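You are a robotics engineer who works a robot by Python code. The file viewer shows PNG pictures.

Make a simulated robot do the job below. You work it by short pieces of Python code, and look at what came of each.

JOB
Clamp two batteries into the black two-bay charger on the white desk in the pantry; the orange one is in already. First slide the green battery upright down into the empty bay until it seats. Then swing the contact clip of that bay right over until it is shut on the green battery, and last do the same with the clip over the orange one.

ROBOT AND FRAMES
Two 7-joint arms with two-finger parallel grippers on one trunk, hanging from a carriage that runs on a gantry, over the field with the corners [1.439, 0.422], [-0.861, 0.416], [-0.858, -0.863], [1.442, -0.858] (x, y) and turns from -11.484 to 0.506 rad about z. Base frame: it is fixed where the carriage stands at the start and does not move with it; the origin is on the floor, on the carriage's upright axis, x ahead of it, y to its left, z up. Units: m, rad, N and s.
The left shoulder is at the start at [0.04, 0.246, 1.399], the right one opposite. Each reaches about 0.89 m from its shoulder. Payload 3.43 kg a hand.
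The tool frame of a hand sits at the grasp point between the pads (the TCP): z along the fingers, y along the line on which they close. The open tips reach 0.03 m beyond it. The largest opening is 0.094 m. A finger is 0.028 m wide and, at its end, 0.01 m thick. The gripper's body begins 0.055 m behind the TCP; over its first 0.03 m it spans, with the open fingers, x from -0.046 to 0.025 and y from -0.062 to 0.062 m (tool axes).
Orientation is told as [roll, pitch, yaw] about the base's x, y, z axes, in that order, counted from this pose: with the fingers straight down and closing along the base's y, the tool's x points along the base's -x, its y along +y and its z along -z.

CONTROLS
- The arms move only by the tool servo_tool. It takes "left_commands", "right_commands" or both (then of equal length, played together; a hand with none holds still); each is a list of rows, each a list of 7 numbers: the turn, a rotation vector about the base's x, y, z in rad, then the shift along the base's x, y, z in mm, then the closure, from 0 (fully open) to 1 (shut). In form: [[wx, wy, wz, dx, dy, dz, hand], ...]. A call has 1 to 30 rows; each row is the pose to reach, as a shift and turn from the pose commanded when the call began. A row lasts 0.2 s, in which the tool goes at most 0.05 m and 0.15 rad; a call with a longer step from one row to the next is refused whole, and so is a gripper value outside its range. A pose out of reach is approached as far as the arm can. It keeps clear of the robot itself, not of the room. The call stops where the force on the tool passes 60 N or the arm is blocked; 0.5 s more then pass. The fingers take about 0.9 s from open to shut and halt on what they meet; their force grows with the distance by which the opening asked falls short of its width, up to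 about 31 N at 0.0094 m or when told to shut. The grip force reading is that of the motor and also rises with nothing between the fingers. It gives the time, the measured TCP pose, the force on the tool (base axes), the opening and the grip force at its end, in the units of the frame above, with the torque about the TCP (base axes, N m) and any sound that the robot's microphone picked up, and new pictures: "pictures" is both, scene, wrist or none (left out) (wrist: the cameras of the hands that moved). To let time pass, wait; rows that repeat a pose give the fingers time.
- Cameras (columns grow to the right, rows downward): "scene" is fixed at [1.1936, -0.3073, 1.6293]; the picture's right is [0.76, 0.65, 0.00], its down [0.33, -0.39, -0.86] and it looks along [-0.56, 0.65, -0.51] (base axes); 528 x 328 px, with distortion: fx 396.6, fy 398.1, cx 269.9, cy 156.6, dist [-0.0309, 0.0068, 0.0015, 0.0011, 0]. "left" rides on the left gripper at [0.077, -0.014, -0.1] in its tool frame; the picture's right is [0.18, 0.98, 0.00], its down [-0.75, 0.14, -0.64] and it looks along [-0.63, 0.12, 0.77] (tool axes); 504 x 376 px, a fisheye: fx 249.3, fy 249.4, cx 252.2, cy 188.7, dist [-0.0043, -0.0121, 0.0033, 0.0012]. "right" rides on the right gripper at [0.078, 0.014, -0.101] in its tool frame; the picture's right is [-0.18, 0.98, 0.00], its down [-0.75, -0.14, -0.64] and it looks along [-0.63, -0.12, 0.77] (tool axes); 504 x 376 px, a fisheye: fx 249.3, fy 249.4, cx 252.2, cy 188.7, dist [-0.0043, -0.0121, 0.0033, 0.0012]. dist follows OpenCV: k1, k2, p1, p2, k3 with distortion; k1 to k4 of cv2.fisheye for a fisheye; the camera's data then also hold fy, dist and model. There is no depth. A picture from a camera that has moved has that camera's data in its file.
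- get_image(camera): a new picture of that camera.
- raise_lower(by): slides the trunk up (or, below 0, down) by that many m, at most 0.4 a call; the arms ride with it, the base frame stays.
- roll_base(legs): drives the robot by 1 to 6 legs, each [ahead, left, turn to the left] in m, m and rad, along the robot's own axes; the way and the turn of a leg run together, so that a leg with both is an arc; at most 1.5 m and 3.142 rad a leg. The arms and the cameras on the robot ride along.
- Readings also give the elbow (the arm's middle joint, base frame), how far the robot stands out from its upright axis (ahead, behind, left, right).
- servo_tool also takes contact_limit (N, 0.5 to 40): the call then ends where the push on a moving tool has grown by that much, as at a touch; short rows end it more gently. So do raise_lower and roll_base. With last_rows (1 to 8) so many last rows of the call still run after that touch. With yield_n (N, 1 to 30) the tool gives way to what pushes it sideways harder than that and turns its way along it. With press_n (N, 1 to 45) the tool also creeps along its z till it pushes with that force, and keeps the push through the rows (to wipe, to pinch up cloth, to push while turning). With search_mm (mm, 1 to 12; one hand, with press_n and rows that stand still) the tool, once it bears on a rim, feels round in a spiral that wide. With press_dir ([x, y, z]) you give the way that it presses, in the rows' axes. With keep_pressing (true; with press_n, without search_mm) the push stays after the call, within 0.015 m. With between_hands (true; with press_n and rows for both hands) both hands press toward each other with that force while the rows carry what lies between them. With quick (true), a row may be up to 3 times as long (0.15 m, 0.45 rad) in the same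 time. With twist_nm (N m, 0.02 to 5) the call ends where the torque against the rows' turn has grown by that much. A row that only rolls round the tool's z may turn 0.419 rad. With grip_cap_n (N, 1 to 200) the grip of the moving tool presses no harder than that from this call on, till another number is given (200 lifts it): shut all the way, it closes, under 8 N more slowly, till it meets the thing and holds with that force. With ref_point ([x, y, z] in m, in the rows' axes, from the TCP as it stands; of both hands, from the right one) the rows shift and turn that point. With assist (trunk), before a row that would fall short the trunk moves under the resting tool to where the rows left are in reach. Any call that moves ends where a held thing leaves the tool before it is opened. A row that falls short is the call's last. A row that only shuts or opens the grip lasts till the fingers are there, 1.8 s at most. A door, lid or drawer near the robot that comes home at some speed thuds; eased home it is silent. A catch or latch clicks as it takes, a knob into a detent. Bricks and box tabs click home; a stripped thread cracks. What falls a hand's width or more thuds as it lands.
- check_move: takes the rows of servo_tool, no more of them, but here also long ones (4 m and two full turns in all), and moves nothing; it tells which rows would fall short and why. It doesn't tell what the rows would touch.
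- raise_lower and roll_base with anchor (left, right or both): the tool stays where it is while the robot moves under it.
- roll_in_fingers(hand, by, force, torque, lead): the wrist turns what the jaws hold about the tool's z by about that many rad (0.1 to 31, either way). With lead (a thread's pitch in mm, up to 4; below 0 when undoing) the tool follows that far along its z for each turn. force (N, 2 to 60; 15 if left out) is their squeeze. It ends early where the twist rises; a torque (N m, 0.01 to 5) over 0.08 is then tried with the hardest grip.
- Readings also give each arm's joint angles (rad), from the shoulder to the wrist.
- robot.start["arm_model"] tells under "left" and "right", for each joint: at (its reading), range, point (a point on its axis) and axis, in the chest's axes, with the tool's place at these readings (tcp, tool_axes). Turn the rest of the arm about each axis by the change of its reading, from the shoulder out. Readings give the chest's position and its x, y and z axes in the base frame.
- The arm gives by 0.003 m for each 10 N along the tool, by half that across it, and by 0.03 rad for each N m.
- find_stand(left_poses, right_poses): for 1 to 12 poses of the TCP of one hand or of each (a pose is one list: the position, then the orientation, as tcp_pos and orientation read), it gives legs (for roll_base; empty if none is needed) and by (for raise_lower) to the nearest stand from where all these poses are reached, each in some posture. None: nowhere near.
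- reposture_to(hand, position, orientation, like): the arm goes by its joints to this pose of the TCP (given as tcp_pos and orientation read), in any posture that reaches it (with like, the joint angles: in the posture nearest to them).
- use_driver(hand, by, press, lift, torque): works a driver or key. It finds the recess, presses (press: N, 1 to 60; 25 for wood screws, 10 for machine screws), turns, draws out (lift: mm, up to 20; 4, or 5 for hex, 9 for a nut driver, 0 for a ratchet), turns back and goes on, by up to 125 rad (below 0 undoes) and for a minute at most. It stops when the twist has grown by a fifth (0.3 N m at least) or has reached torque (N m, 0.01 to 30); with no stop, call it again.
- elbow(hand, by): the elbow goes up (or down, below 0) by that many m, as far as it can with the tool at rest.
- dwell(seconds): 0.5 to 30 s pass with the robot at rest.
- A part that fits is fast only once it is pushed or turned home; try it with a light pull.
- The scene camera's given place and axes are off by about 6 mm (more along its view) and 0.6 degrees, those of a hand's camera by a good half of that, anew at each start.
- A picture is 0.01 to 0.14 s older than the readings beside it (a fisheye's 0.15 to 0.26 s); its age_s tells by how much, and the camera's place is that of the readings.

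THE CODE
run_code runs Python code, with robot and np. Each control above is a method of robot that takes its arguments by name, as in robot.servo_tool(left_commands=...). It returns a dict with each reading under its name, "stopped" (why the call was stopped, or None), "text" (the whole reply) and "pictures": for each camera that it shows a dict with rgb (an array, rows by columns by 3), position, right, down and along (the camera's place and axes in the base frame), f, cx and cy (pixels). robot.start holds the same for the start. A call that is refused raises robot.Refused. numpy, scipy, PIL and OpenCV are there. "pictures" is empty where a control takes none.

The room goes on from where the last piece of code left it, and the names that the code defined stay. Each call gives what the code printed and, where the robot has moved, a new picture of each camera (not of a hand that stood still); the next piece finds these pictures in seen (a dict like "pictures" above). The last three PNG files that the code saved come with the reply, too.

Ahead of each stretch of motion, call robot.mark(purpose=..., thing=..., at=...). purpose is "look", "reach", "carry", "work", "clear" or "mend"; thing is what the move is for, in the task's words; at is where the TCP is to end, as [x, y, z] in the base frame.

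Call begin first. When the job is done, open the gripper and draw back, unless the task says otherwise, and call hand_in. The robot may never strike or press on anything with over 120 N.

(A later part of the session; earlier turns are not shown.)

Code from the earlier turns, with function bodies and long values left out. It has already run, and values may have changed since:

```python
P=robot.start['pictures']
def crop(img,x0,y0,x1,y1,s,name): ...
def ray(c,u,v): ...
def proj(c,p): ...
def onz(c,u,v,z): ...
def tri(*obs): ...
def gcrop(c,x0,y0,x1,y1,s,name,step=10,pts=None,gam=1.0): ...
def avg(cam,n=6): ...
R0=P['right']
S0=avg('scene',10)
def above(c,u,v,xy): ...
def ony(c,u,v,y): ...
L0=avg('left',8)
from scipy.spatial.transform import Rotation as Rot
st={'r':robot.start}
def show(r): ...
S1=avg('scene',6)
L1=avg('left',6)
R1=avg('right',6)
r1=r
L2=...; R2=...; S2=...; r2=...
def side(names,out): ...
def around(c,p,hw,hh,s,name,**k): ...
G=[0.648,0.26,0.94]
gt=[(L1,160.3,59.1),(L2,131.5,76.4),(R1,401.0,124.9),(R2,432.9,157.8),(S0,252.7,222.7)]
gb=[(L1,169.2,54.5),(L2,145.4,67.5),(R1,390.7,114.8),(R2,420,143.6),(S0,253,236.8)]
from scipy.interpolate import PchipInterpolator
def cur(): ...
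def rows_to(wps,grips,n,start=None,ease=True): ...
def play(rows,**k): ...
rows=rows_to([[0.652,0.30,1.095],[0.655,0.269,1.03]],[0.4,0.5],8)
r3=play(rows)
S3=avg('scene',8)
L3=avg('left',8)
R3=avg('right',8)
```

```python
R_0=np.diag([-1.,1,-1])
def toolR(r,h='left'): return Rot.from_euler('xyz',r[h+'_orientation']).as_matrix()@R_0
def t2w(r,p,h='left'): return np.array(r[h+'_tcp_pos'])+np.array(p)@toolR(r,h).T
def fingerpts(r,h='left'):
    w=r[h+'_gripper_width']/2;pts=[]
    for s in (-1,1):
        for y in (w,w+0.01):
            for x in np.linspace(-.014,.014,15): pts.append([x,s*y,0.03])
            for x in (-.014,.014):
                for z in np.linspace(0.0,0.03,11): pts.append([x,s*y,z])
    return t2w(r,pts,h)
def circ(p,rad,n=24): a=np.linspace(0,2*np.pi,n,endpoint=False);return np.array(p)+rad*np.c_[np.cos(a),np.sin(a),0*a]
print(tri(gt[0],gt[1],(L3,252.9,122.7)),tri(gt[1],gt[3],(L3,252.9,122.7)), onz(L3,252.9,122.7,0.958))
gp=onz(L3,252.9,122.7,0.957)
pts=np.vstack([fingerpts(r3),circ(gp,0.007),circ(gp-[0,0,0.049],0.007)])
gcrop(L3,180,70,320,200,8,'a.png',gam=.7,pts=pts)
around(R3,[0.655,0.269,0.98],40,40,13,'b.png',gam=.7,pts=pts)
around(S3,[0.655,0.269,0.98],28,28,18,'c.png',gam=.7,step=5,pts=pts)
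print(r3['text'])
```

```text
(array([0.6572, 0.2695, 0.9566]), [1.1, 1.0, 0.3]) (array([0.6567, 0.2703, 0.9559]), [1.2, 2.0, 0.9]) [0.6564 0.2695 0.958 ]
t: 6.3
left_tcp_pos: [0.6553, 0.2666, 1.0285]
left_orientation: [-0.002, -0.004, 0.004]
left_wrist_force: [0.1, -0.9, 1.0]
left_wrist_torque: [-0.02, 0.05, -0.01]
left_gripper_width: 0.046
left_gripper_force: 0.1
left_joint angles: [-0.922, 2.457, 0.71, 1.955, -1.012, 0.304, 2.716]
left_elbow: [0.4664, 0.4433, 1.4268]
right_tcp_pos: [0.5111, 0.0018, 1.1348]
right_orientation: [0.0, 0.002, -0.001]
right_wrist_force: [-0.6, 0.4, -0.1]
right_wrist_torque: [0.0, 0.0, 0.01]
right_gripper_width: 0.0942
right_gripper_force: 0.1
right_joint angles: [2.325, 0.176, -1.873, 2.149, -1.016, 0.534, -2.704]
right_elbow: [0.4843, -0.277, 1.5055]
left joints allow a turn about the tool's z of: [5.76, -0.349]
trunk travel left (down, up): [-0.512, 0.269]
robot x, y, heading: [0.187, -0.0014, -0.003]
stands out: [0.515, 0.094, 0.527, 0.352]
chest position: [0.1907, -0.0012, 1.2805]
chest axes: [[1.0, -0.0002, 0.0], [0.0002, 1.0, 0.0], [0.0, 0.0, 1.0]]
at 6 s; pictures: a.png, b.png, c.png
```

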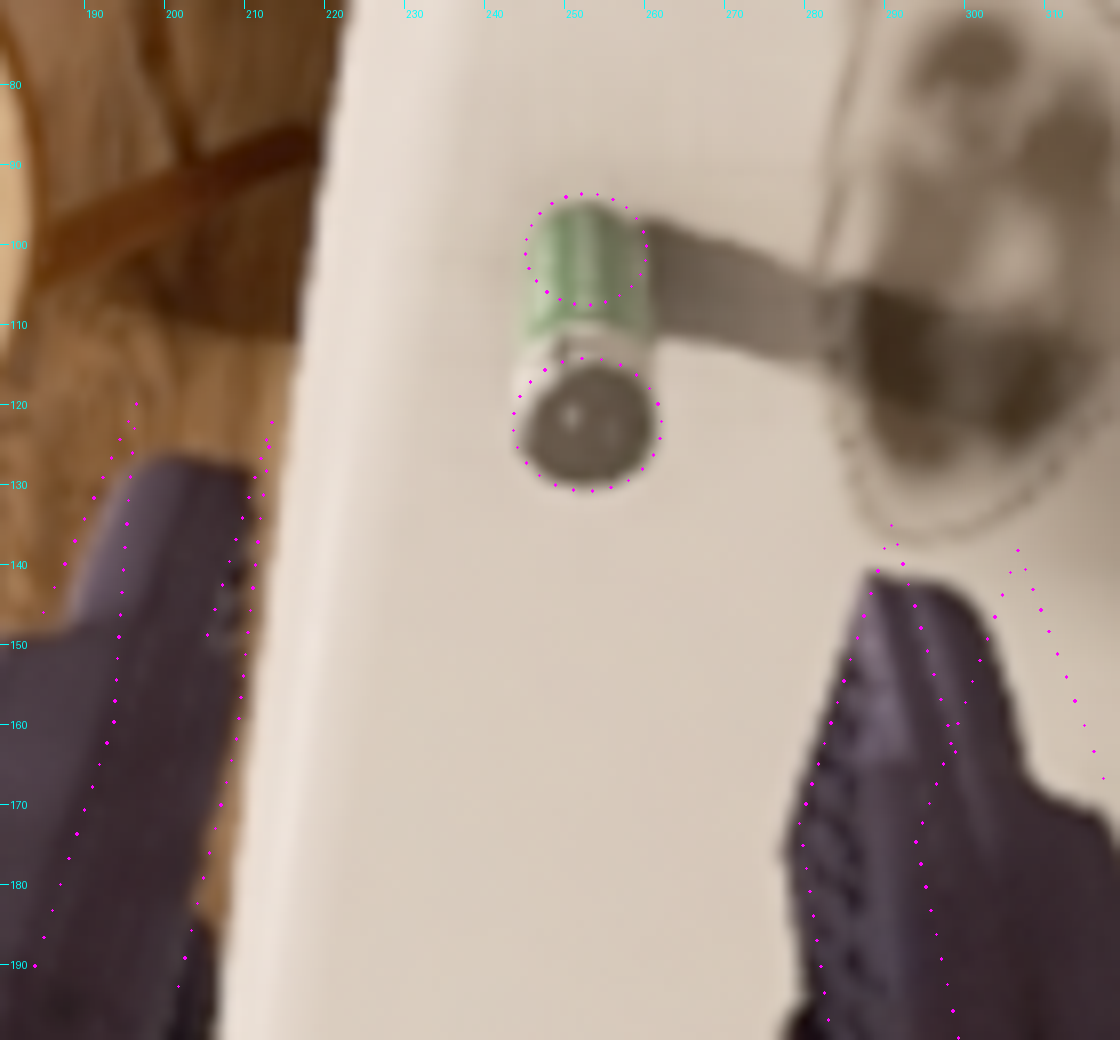

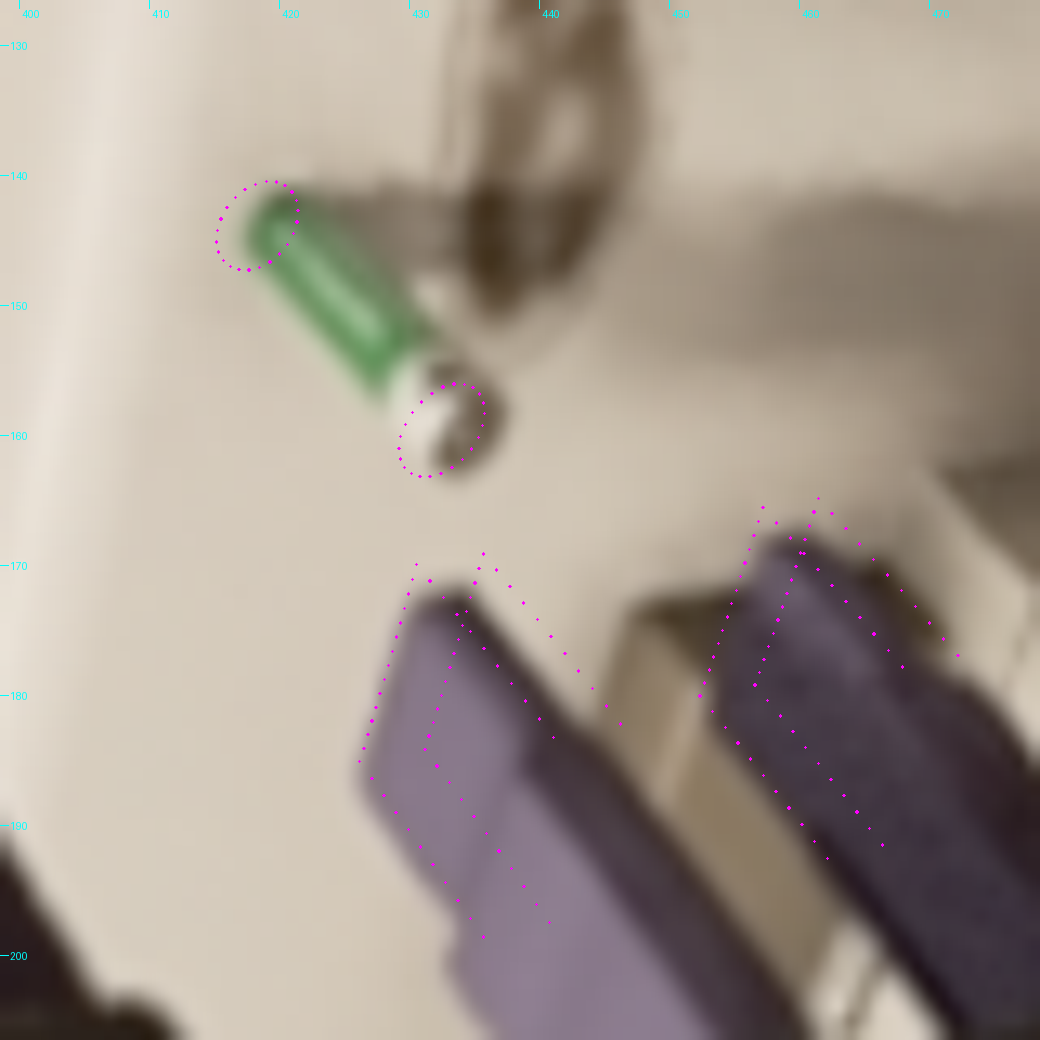

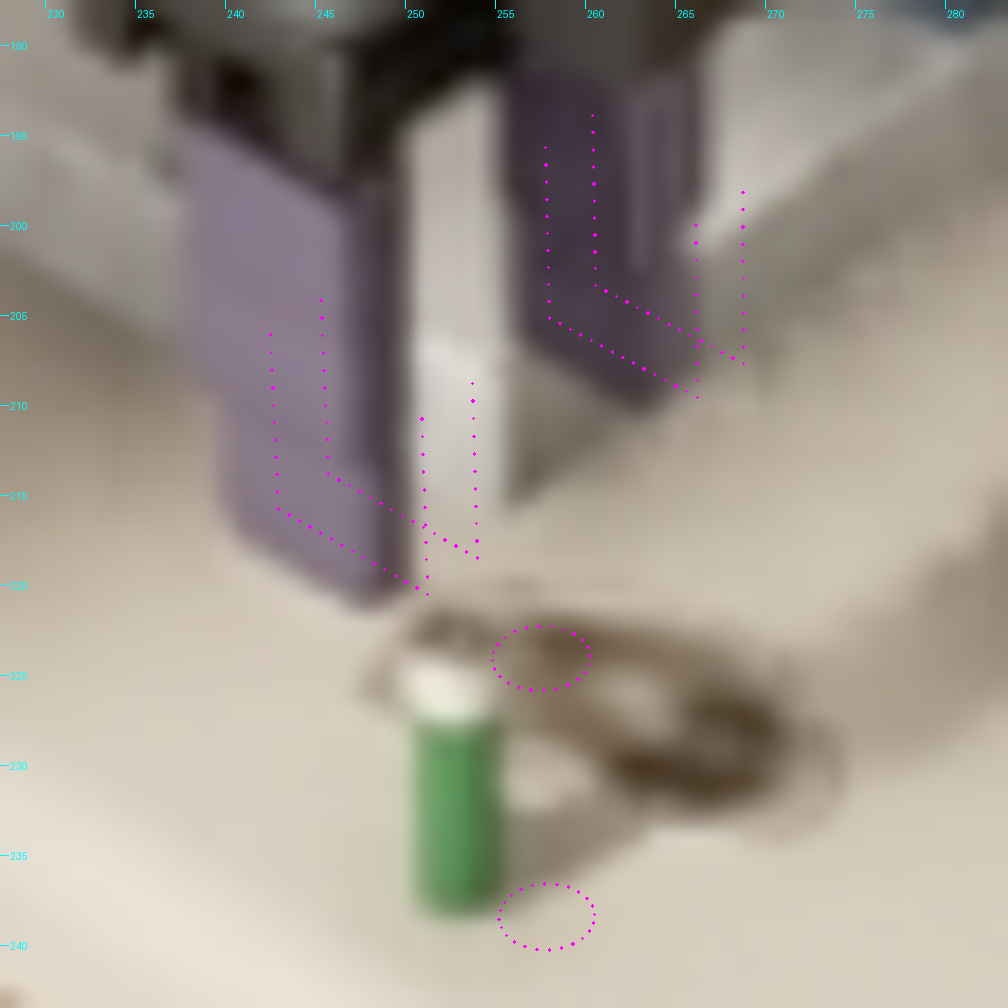

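```python
from scipy.optimize import least_squares
def adj(c,e):
    M=np.c_[c['right'],c['down'],c['along']]; M2=M@Rot.from_rotvec(e[3:]).as_matrix()
    d=dict(c); d['position']=c['position']+M@e[:3]; d['right'],d['down'],d['along']=M2.T; return d
for c in (L0,L1,L2,L3): c['id']=0
for c in (R0,R1,R2,R3): c['id']=1
for c in (S0,S1,S2,S3): c['id']=2
OBS={'gt':gt+[(L3,252.9,122.7),(R3,433.6,158.6)],
     'gb':gb+[(L3,252.8,101.2),(R3,420.6,144.4)],
     'btn':[(S0,339.7,182.5),(L0,252,229),(R0,450.5,232),(L1,273.7,155.6),(L2,282,204.5)],
     'lam':[(S0,255,208.5),(L0,192.7,130),(R0,411.5,171.2)],
     'boxc':[(S0,308.7,186),(L0,229,204.5),(R0,442,220),(L1,245,115)],
     'sw':[(S0,279.3,163),(L0,277.5,138),(R0,473.5,166)],
     'bay':[(S0,398,232.3),(L1,244.3,210.3)]}
# finger corners: (camera, reading, sx, sy, outer, u, v)
FO=[(L3,r3,1,1,0,287.8,140.8),(L3,r3,-1,1,0,277.3,176),(L3,r3,1,-1,0,211.3,128),
    (L0,robot.start,1,-1,0,173.3,123),(L0,robot.start,1,1,0,322.5,147.8),(L0,robot.start,-1,1,0,310,180),
    (R3,r3,1,-1,1,430.5,172.3),(R3,r3,-1,-1,1,425.7,186.5),(R3,r3,1,1,0,457.3,167.7),(R3,r3,-1,1,0,452.5,181),
    (S3,r3,1,-1,1,240,217.2),(S3,r3,-1,-1,1,247.7,221.6),(S3,r3,1,1,0,256.2,206.5),(S3,r3,-1,1,0,263.2,210.6)]
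def BA(extra=None,nextra=0,x0e=[]):
    names=list(OBS); X0=np.r_[np.zeros(18),0.0135,0.03,0.009,np.concatenate([tri(*OBS[n])[0] for n in names]),x0e]
    def res(X,verbose=False):
        E=X[:18].reshape(3,6);hw,tz,th=X[18:21];Pn=dict(zip(names,X[21:21+3*len(names)].reshape(-1,3)));o=[]
        o+=list(E[0]/([.002]*3+[.0035]*3))+list(E[1]/([.002]*3+[.0035]*3))+list(E[2]/([.004,.004,.007]+[.006]*3))
        o+=[(hw-.0135)/.001,(tz-.03)/.0007,(th-.009)/.001]
        for n in names:
            rr=[proj(adj(c,E[c['id']]),Pn[n])-[u,v] for c,u,v in OBS[n]]
            sg=0.8 if n in('lam','boxc','sw','btn') else 0.4
            o+=list(np.ravel(rr)/sg)
            if verbose: print(n,Pn[n],np.round(np.ravel(rr),1))
        o+=list((Pn['gt']-Pn['gb'])[:2]/.0001)
        rr=[proj(adj(c,E[c['id']]),t2w(r,[sx*hw,sy*(r['left_gripper_width']/2+th*ou),tz]))-[u,v] for c,r,sx,sy,ou,u,v in FO]
        o+=list(np.ravel(rr)/0.6)
        if verbose: print('fingers',np.round(np.ravel(rr),1),hw,tz,th);print(E)
        if extra: o+=list(extra(E,Pn,X[len(X)-len(x0e):],verbose))
        return np.array(o)
    s=least_squares(res,X0,x_scale=0.001,loss='soft_l1',f_scale=2);res(s.x,True)
    return s.x[:18].reshape(3,6),dict(zip(names,s.x[21:21+3*len(names)].reshape(-1,3))),s.x[len(s.x)-len(x0e):]
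E,Pn,_=BA()
```

```text
gt [0.6521 0.2713 0.9586] [ 0.6  0.3 -0.  -0.6  0.3  0.   0.9  0.8  0.6  0.6 -0.  -0.7  0.2  0.2]
gb [0.6521 0.2714 0.9123] [-0.2  0.2 -0.5 -0.2  0.2  0.2  0.1 -0.1  0.6  0.2 -0.2  0.2 -0.5 -0.7]
btn [0.7699 0.485  1.0256] [-0.3  0.4  0.7  1.1  0.   0.1  0.5 -0.2 -0.6 -0.2]
lam [0.5997 0.3355 0.9413] [ 0.  -0.   0.3 -0.7 -0.2  0.9]
boxc [0.7104 0.4266 1.0193] [-0.3  0.  -0.   0.1 -0.5  0.2  0.3 -0. ]
sw [0.5596 0.4884 1.0014] [-0.2 -0.1  0.3 -0.1 -0.4  0.3]
bay [0.9554 0.4652 0.9732] [-0.1  0.   0.   0.1]
fingers [-2.5 -1.5 -2.4 -2.1 -0.1 -0.6  1.9  3.7  2.   3.1  1.1  3.6 -0.4 -0.8
  0.1 -0.3 -0.7 -0.8 -0.6  0.  -0.2 -0.7  0.1 -0.4 -1.4 -0.5 -0.4 -0.3] 0.013626633087868994 0.030015439479923075 0.009398426278605366
[[ 0.0019 -0.0009 -0.0069  0.0003  0.0034  0.0018]
 [ 0.0015 -0.0027  0.0006 -0.0003  0.0009  0.0024]
 [ 0.0022 -0.001   0.0049  0.0004  0.0058 -0.0024]]
at 6 s; pictures: none, as the robot has not moved
```

```python
for c,r in [(P['left'],robot.start),(L0,robot.start),(L1,r1),(L2,r2),(L3,r3)]:
    Rt=toolR(r); print(c['position'],r['left_tcp_pos'],Rt.T@(c['position']-r['left_tcp_pos']),Rt.T@c['along'],Rt.T@c['right'])
for c,r in [(R0,robot.start),(R1,r1),(R2,r2),(R3,r3)]:
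    Rt=toolR(r,'right'); print(c['position'],r['right_tcp_pos'],Rt.T@(c['position']-r['right_tcp_pos']),Rt.T@c['along'],c['along'])
for i in range(4):
    q=robot.get_image(camera='left'); print(q['pictures']['left']['position'],q['pictures']['left']['along'])
print(q.keys(),q['text'])
def fk(r,h='left'):
    m=robot.start['arm_model'][h]; q=np.array(r[h+'_joint angles'])-m['at']
    Rr=np.eye(3);t=np.zeros(3)
    for a,p,d in zip(m['axis'],m['point'],q):
        Ri=Rot.from_rotvec(np.array(a)*d).as_matrix(); p=np.array(p)
        t=t+Rr@(p-Ri@p); Rr=Rr@Ri
    C=np.array(r['chest axes']).T
    return np.array(r['chest position'])+C@(Rr@m['tcp']+t), Rot.from_matrix(C@Rr@np.array(m['tool_axes']).T@R_0).as_euler('xyz')
for r in (robot.start,r1,r2,r3): print(fk(r))
```

```text
[0.3776 0.4064 1.3677] [0.4555, 0.421, 1.27] [ 0.0779 -0.0145 -0.0977] [-0.6308  0.1188  0.7668] [ 0.1843  0.9829 -0.0006]
[0.3776 0.4064 1.3677] [0.4555, 0.421, 1.27] [ 0.0779 -0.0145 -0.0977] [-0.6308  0.1188  0.7668] [ 0.1843  0.9829 -0.0006]
[0.5672 0.407  1.3675] [0.6455, 0.4212, 1.2685] [ 0.0783 -0.0141 -0.099 ] [-0.6308  0.1171  0.767 ] [0.1829 0.9832 0.0004]
[0.5691 0.4071 1.2481] [0.6461, 0.4201, 1.15] [ 0.077  -0.0129 -0.0981] [-0.6327  0.1171  0.7655] [0.1834 0.983  0.0011]
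[0.5781 0.2539 1.129 ] [0.6553, 0.2666, 1.0285] [ 0.0768 -0.0126 -0.1008] [-0.6311  0.1211  0.7662] [ 0.1848  0.9827 -0.003 ]
[0.2416 0.017  1.3551] [0.3206, 0.003, 1.2552] [ 0.0792  0.0139 -0.0997] [-0.6329 -0.1179  0.7653] [ 0.6312 -0.1185 -0.7666]
[0.4339 0.0157 1.3546] [0.5119, 0.0032, 1.2566] [ 0.0782  0.0124 -0.0978] [-0.6323 -0.1166  0.7657] [ 0.6307 -0.1172 -0.767 ]
[0.4336 0.0154 1.2357] [0.5111, 0.0027, 1.135] [ 0.0775  0.0126 -0.1007] [-0.6321 -0.117   0.766 ] [ 0.632  -0.1176 -0.766 ]
[0.4339 0.0162 1.2354] [0.5111, 0.0018, 1.1348] [ 0.0774  0.0143 -0.1004] [-0.6329 -0.1177  0.7652] [ 0.6313 -0.1183 -0.7665]
[0.5781 0.2539 1.129 ] [ 0.6337  0.1221 -0.7639]
[0.5781 0.2539 1.129 ] [ 0.6337  0.1221 -0.7639]
[0.5781 0.2539 1.129 ] [ 0.6337  0.1221 -0.7639]
[0.5781 0.2539 1.129 ] [ 0.6337  0.1221 -0.7639]
dict_keys(['stopped', 'text', 'taken', 'pictures']) taken
(array([0.4545, 0.4204, 1.2689]), array([-0.0003, -0.0005, -0.0007]))
(array([0.6453, 0.42  , 1.2684]), array([-0.0003, -0.0005, -0.0008]))
(array([0.6449, 0.4192, 1.15  ]), array([-0.0007,  0.0014, -0.    ]))
(array([0.6542, 0.2658, 1.03  ]), array([-0.0003, -0.0018,  0.0032]))
at 6 s; pictures: none, as the robot has not moved
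```

```python
def camT(h):
    s=1 if h=='left' else -1
    al=np.array([-0.6315,s*0.1185,0.7663]);al/=np.linalg.norm(al);ri=np.array([s*0.1844,0.9829,0]);ri-=al*(al@ri);ri/=np.linalg.norm(ri)
    return (np.array([0.0773,-0.0139,-0.0997]) if s==1 else np.array([0.078,0.0138,-0.1007])),np.c_[ri,np.cross(al,ri),al]
def fuse(c,r,h):
    if 'raw' not in c: c['raw']=(c['position'].copy(),np.c_[c['right'],c['down'],c['along']],np.array(r[h+'_tcp_pos']),np.array(r[h+'_orientation']))
    cp,cM,rp,ro=c['raw']; pt,Mt=camT(h)
    oc=Rot.from_matrix(cM@Mt.T@R_0).as_euler('xyz'); fp,fo=fk(r,h)
    o=(oc+ro+fo)/3; Rt=Rot.from_euler('xyz',o).as_matrix()@R_0
    p=(cp-Rt@pt+rp+fp+(np.array([.0008,.0008,0]) if h=='left' else 0))/3
    r[h+'_tcp_pos']=p;r[h+'_orientation']=o
    c['position']=p+Rt@pt;c['right'],c['down'],c['along']=(Rt@Mt).T;c['id']=0 if h=='left' else 1
    return p,o
r0=dict(robot.start)
for c,d,r in [(L0,R0,r0),(L1,R1,r1),(L2,R2,r2),(L3,R3,r3)]: print(fuse(c,r,'left'),fuse(d,r,'right'))
FO=[(c,(r0 if c is L0 else r),*a) for c,r,*a in FO]
E,Pn,_=BA()
```

```text
(array([0.4552, 0.4208, 1.269 ]), array([ 0.0007,  0.0001, -0.0003])) (array([0.3202, 0.0029, 1.2547]), array([0.    , 0.0007, 0.    ]))
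(array([0.6454, 0.421 , 1.2682]), array([ 0.0004,  0.0002, -0.0008])) (array([0.5116, 0.0024, 1.2549]), array([0.0003, 0.0009, 0.0004]))
(array([0.6461, 0.4204, 1.1495]), array([ 0.0001, -0.    , -0.0003])) (array([0.5113, 0.0018, 1.1356]), array([ 0.0001, -0.0008,  0.0001]))
(array([0.6553, 0.2671, 1.0293]), array([-0.0004, -0.0031,  0.0039])) (array([0.5111, 0.0016, 1.1351]), array([-0.0002,  0.0008,  0.0004]))
gt [0.6519 0.2707 0.9589] [ 0.4 -0.3 -0.2 -0.3 -0.  -0.2  0.6  0.6  0.4  0.7  0.1 -0.4  0.2  0.4]
gb [0.6519 0.2708 0.9124] [-0.3 -0.2 -0.5  0.2  0.   0.  -0.1 -0.1  0.5  0.3  0.1  0.5 -0.4 -0.4]
btn [0.7698 0.4847 1.0249] [-0.3  0.5  0.7  1.2  0.  -0.2  0.5 -0.6 -0.7  0.1]
lam [0.5997 0.3351 0.9415] [ 0.   0.   0.2 -0.6 -0.1  0.8]
boxc [0.7109 0.4264 1.0191] [-0.1  0.1 -0.   0.4 -0.4  0.1  0.3 -0.3]
sw [0.5598 0.488  1.0016] [-0.2 -0.1  0.2 -0.  -0.4  0.2]
bay [0.9551 0.4647 0.9725] [-0.1  0.1  0.1  0.1]
fingers [-0.6 -0.1 -0.6 -0.7  0.8  0.4  0.2  0.4  0.5 -0.1 -0.1  0.6 -0.2 -0.5
  0.4 -0.3 -0.3 -0.4 -0.2  0.2 -0.2 -0.7  0.1 -0.5 -1.2 -0.7 -0.2 -0.5] 0.013458673112552357 0.03031967256569177 0.010143173112011095
[[ 0.0031 -0.0001 -0.005   0.0055 -0.0002  0.0005]
 [ 0.0008 -0.0011 -0.0011  0.0011 -0.0004  0.    ]
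 [ 0.0024 -0.0011  0.0057  0.0002  0.0057 -0.0003]]
at 6 s; pictures: none, as the robot has not moved
```

```python
def look(n=8,right=True):
    r=st['r'];S=avg('scene',n);S['id']=2;L=avg('left',n);Rr=avg('right',n)
    print('fused',*fuse(L,r,'left'));fuse(Rr,r,'right');return S,L,Rr,r
def A_(c): return adj(c,E[c['id']])
rows=rows_to([[0.6523,0.2698,1.0],[0.6523,0.2698,0.9728]],[0.62,0.68],5)
play(rows)
S4,L4,R4,r4=look()
pts=np.vstack([fingerpts(r4),circ(Pn['gt'],0.0066),circ(Pn['gb'],0.0066)])
gcrop(A_(L4),200,100,300,200,10,'a.png',gam=.7,pts=pts)
around(A_(R4),[0.652,0.27,0.95],30,30,16,'b.png',gam=.7,pts=pts)
around(A_(S4),[0.652,0.27,0.95],25,25,18,'c.png',gam=.7,step=5,pts=pts)
```

```text
t 7.9 stopped None pos [0.6508, 0.2718, 0.9731] ori [0.003, 0.0, 0.003] F [0.0, 0.2, -0.3] T [0.0, 0.03, -0.01] w 0.0301 0.0
  > left joints allow a turn about the tool's z of: [5.76, -0.349]
fused [0.6516 0.2719 0.9728] [ 0.0022 -0.0006  0.004 ]
at 8 s; pictures: scene, left, a.png, b.png, c.png
```

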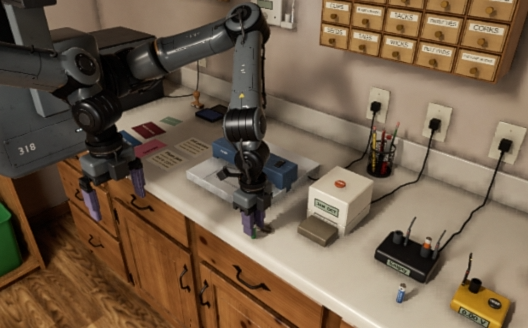

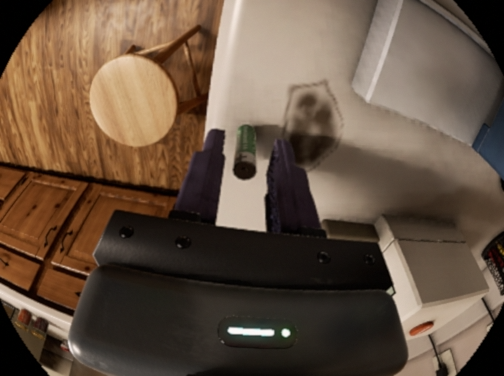

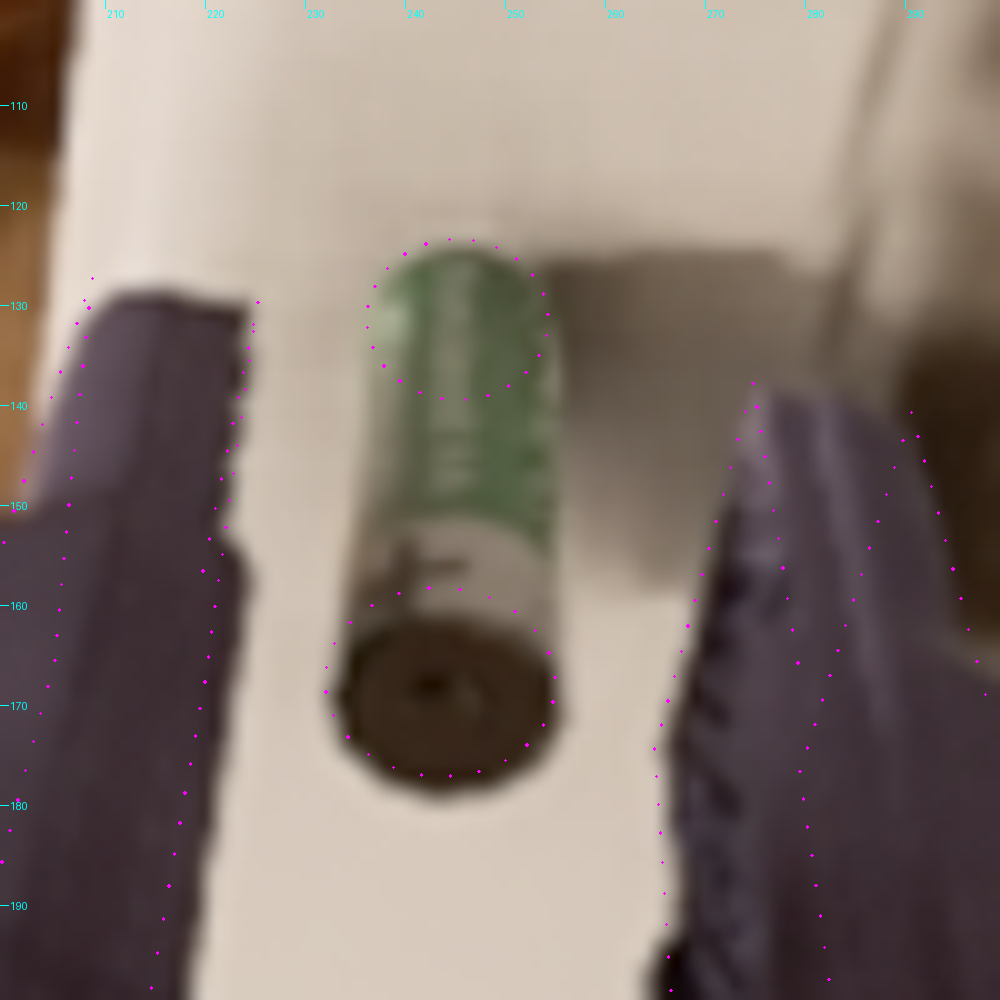

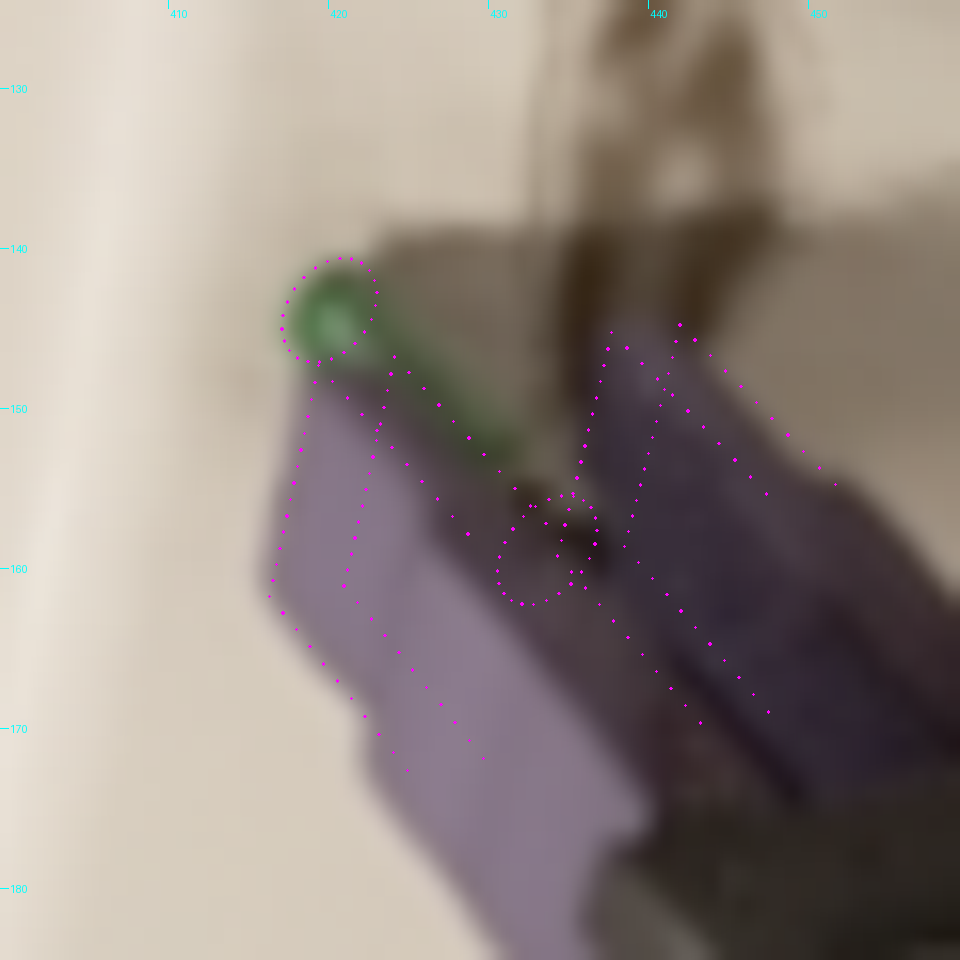

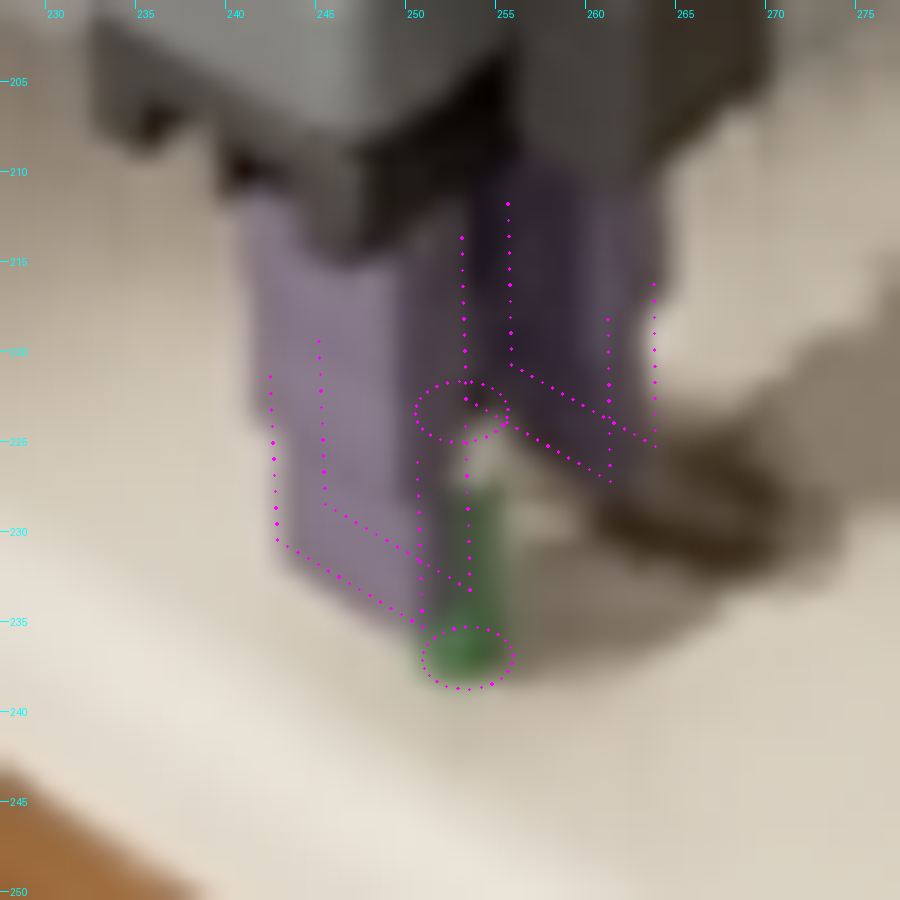

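```python
play([[0,0,0,0,-0.7,0.8,0.8],[0,0,0,0,-0.7,0.8,1.0]])
S5,L5,R5,r5=look()
pts=np.vstack([fingerpts(r5),circ(Pn['gt']+[0,0,.002],0.0066),circ(Pn['gb'],0.0066)])
gcrop(A_(L5),200,100,300,200,10,'a.png',gam=.7)
around(A_(R5),[0.652,0.27,0.95],30,30,16,'b.png',gam=.7,pts=pts)
around(A_(S5),[0.652,0.27,0.95],25,25,18,'c.png',gam=.7,step=5,pts=pts)
```

```text
t 8.8 stopped None pos [0.652, 0.2713, 0.9739] ori [0.003, -0.001, 0.003] F [-0.6, 0.5, -0.2] T [0.01, 0.01, -0.01] w 0.0125 31.5
  > left joints allow a turn about the tool's z of: [5.76, -0.349]
fused [0.6519 0.2715 0.9741] [ 0.0029 -0.0011  0.0037]
at 9 s; pictures: scene, left, a.png, b.png, c.png
```

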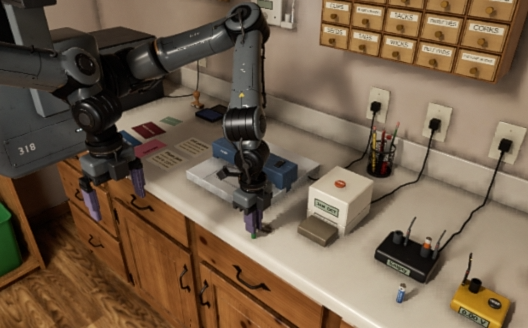

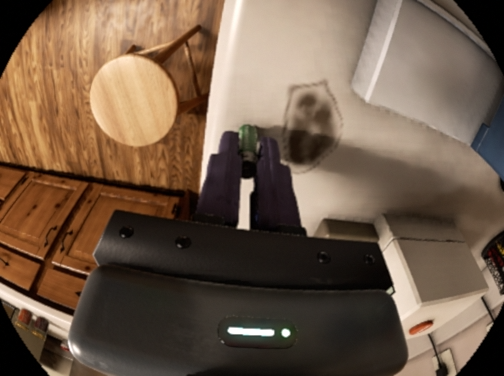

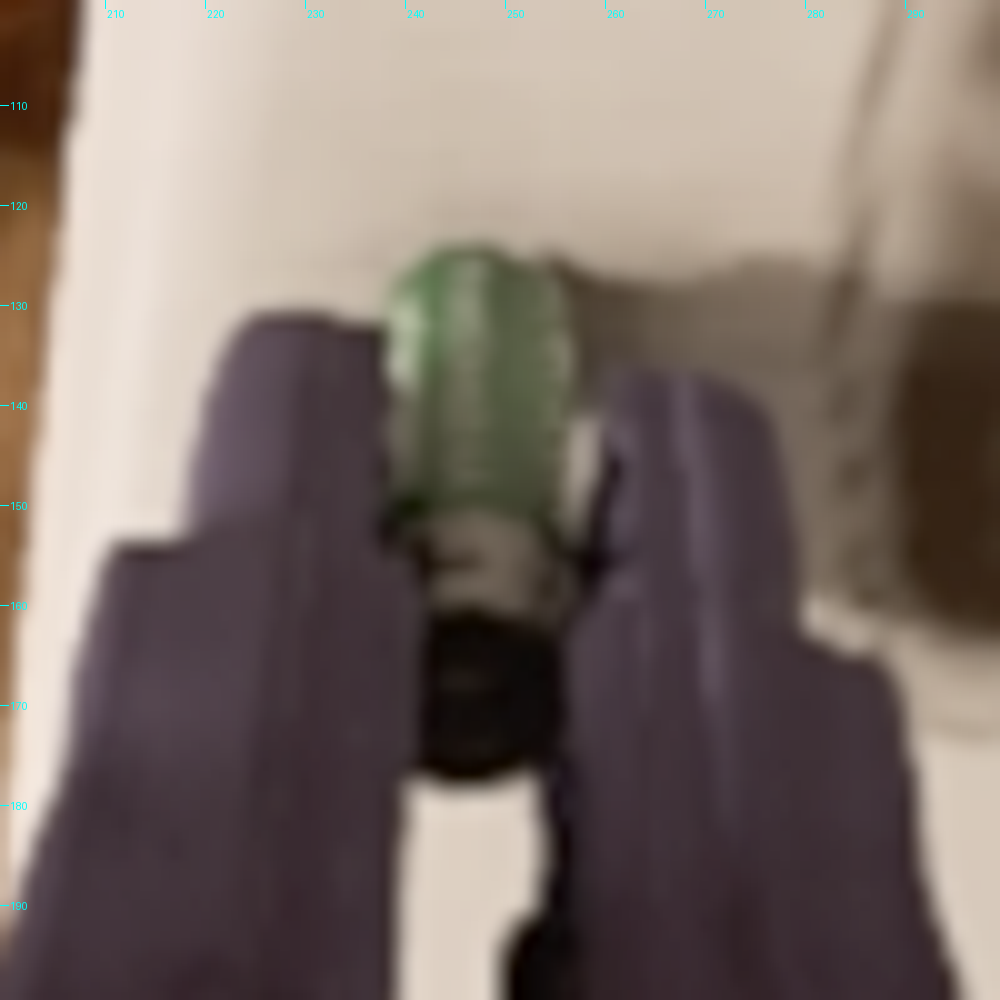

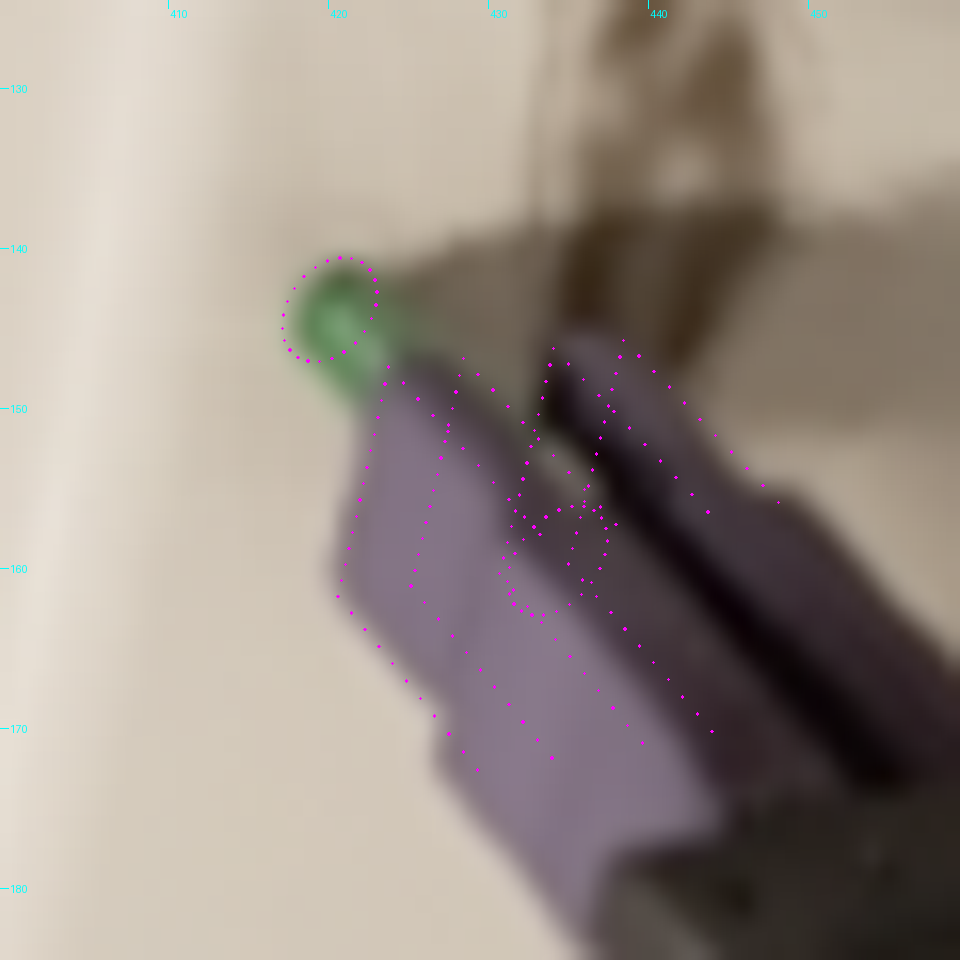

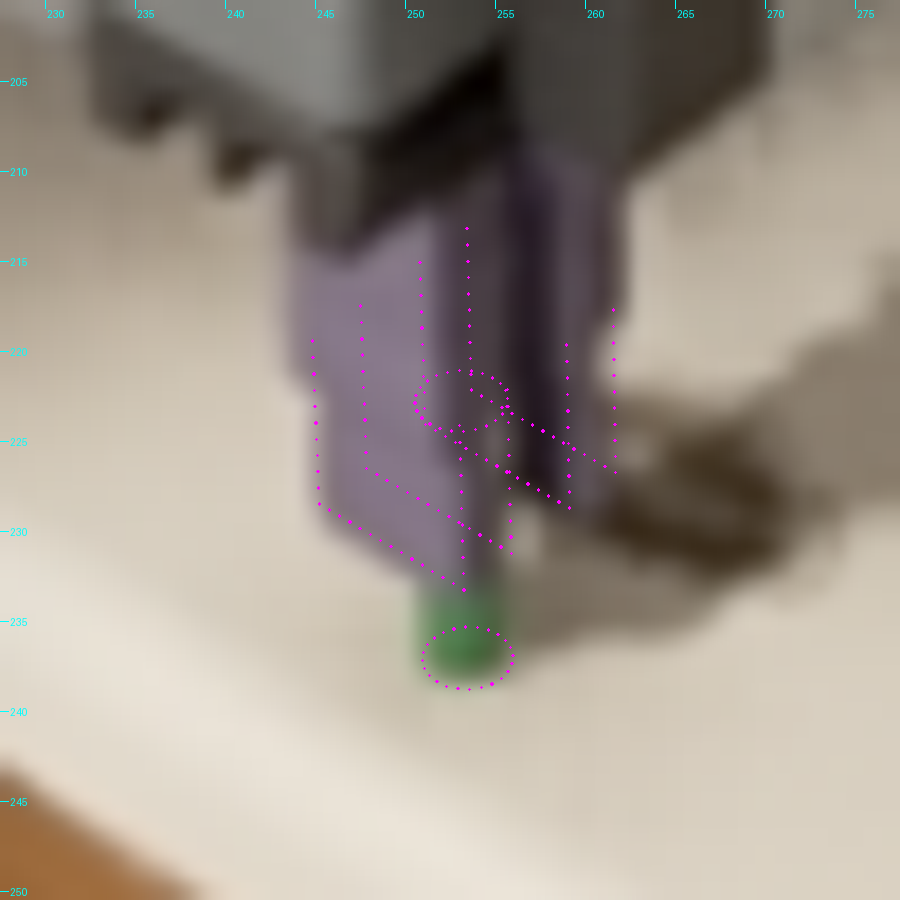

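```python
robot.mark(purpose='carry',thing='green battery',at=[0.955,0.465,1.007])
rows=rows_to([[0.652,0.275,1.02],[0.648,0.34,1.09]],[1,1],7)
print(robot.check_move(left_commands=rows)['text'])
r=play(rows)
S6,L6,R6,r6=look()
if not r['stopped'] and r['left_gripper_width']>0.01:
    r=robot.roll_base(legs=[[0.305,0,0]]);show(r)
    S7,L7,R7,r7=look()
    print(r['text'])
    around(A_(L7),[0.99,0.465,0.98],70,70,8,'a.png',gam=.6)
    around(A_(R7),[0.99,0.42,1.0],50,50,10,'b.png',gam=.6)
```

```text
every row is in reach
t 10.7 stopped None pos [0.6456, 0.3392, 1.0896] ori [0.003, -0.001, 0.005] F [0.0, -0.3, 0.8] T [0.02, 0.01, 0.02] w 0.0125 31.4
  > left joints allow a turn about the tool's z of: [5.585, -0.524]
fused [0.646  0.3399 1.0892] [ 0.0017 -0.0009  0.0046]
t 13.0 stopped None pos [0.9478, 0.3393, 1.0892] ori [0.003, -0.001, 0.003] F [0.0, 0.8, -0.9] T [-0.01, -0.01, -0.01] w 0.0125 30.7
fused [0.9486 0.3393 1.0889] [ 0.003  -0.0009  0.0023]
t: 13.0
left_tcp_pos: [0.9478, 0.3393, 1.0892]
left_orientation: [0.003, -0.001, 0.003]
left_wrist_force: [0.0, 0.8, -0.9]
left_wrist_torque: [-0.01, -0.01, -0.01]
left_gripper_width: 0.0125
left_gripper_force: 30.7
left_joint angles: [-0.709, 2.309, 0.621, 1.953, -1.147, 0.407, 2.515]
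left_elbow: [0.7084, 0.4818, 1.4479]
right_tcp_pos: [0.8141, 0.0025, 1.1356]
right_orientation: [0.0, 0.002, -0.002]
right_wrist_force: [-0.3, 0.3, -0.1]
right_wrist_torque: [-0.02, 0.0, -0.03]
right_gripper_width: 0.0942
right_gripper_force: 0.1
right_joint angles: [2.325, 0.176, -1.873, 2.145, -1.018, 0.536, -2.704]
right_elbow: [0.7871, -0.2761, 1.5039]
trunk travel left (down, up): [-0.512, 0.269]
robot x, y, heading: [0.4954, 0.0039, -0.003]
stands out: [0.508, 0.094, 0.569, 0.352]
chest position: [0.4927, -0.0001, 1.2787]
chest axes: [[1.0, -0.002, 0.0001], [0.002, 1.0, 0.0], [-0.0001, 0.0, 1.0]]
at 13 s; pictures: scene, right, left, a.png, b.png
```

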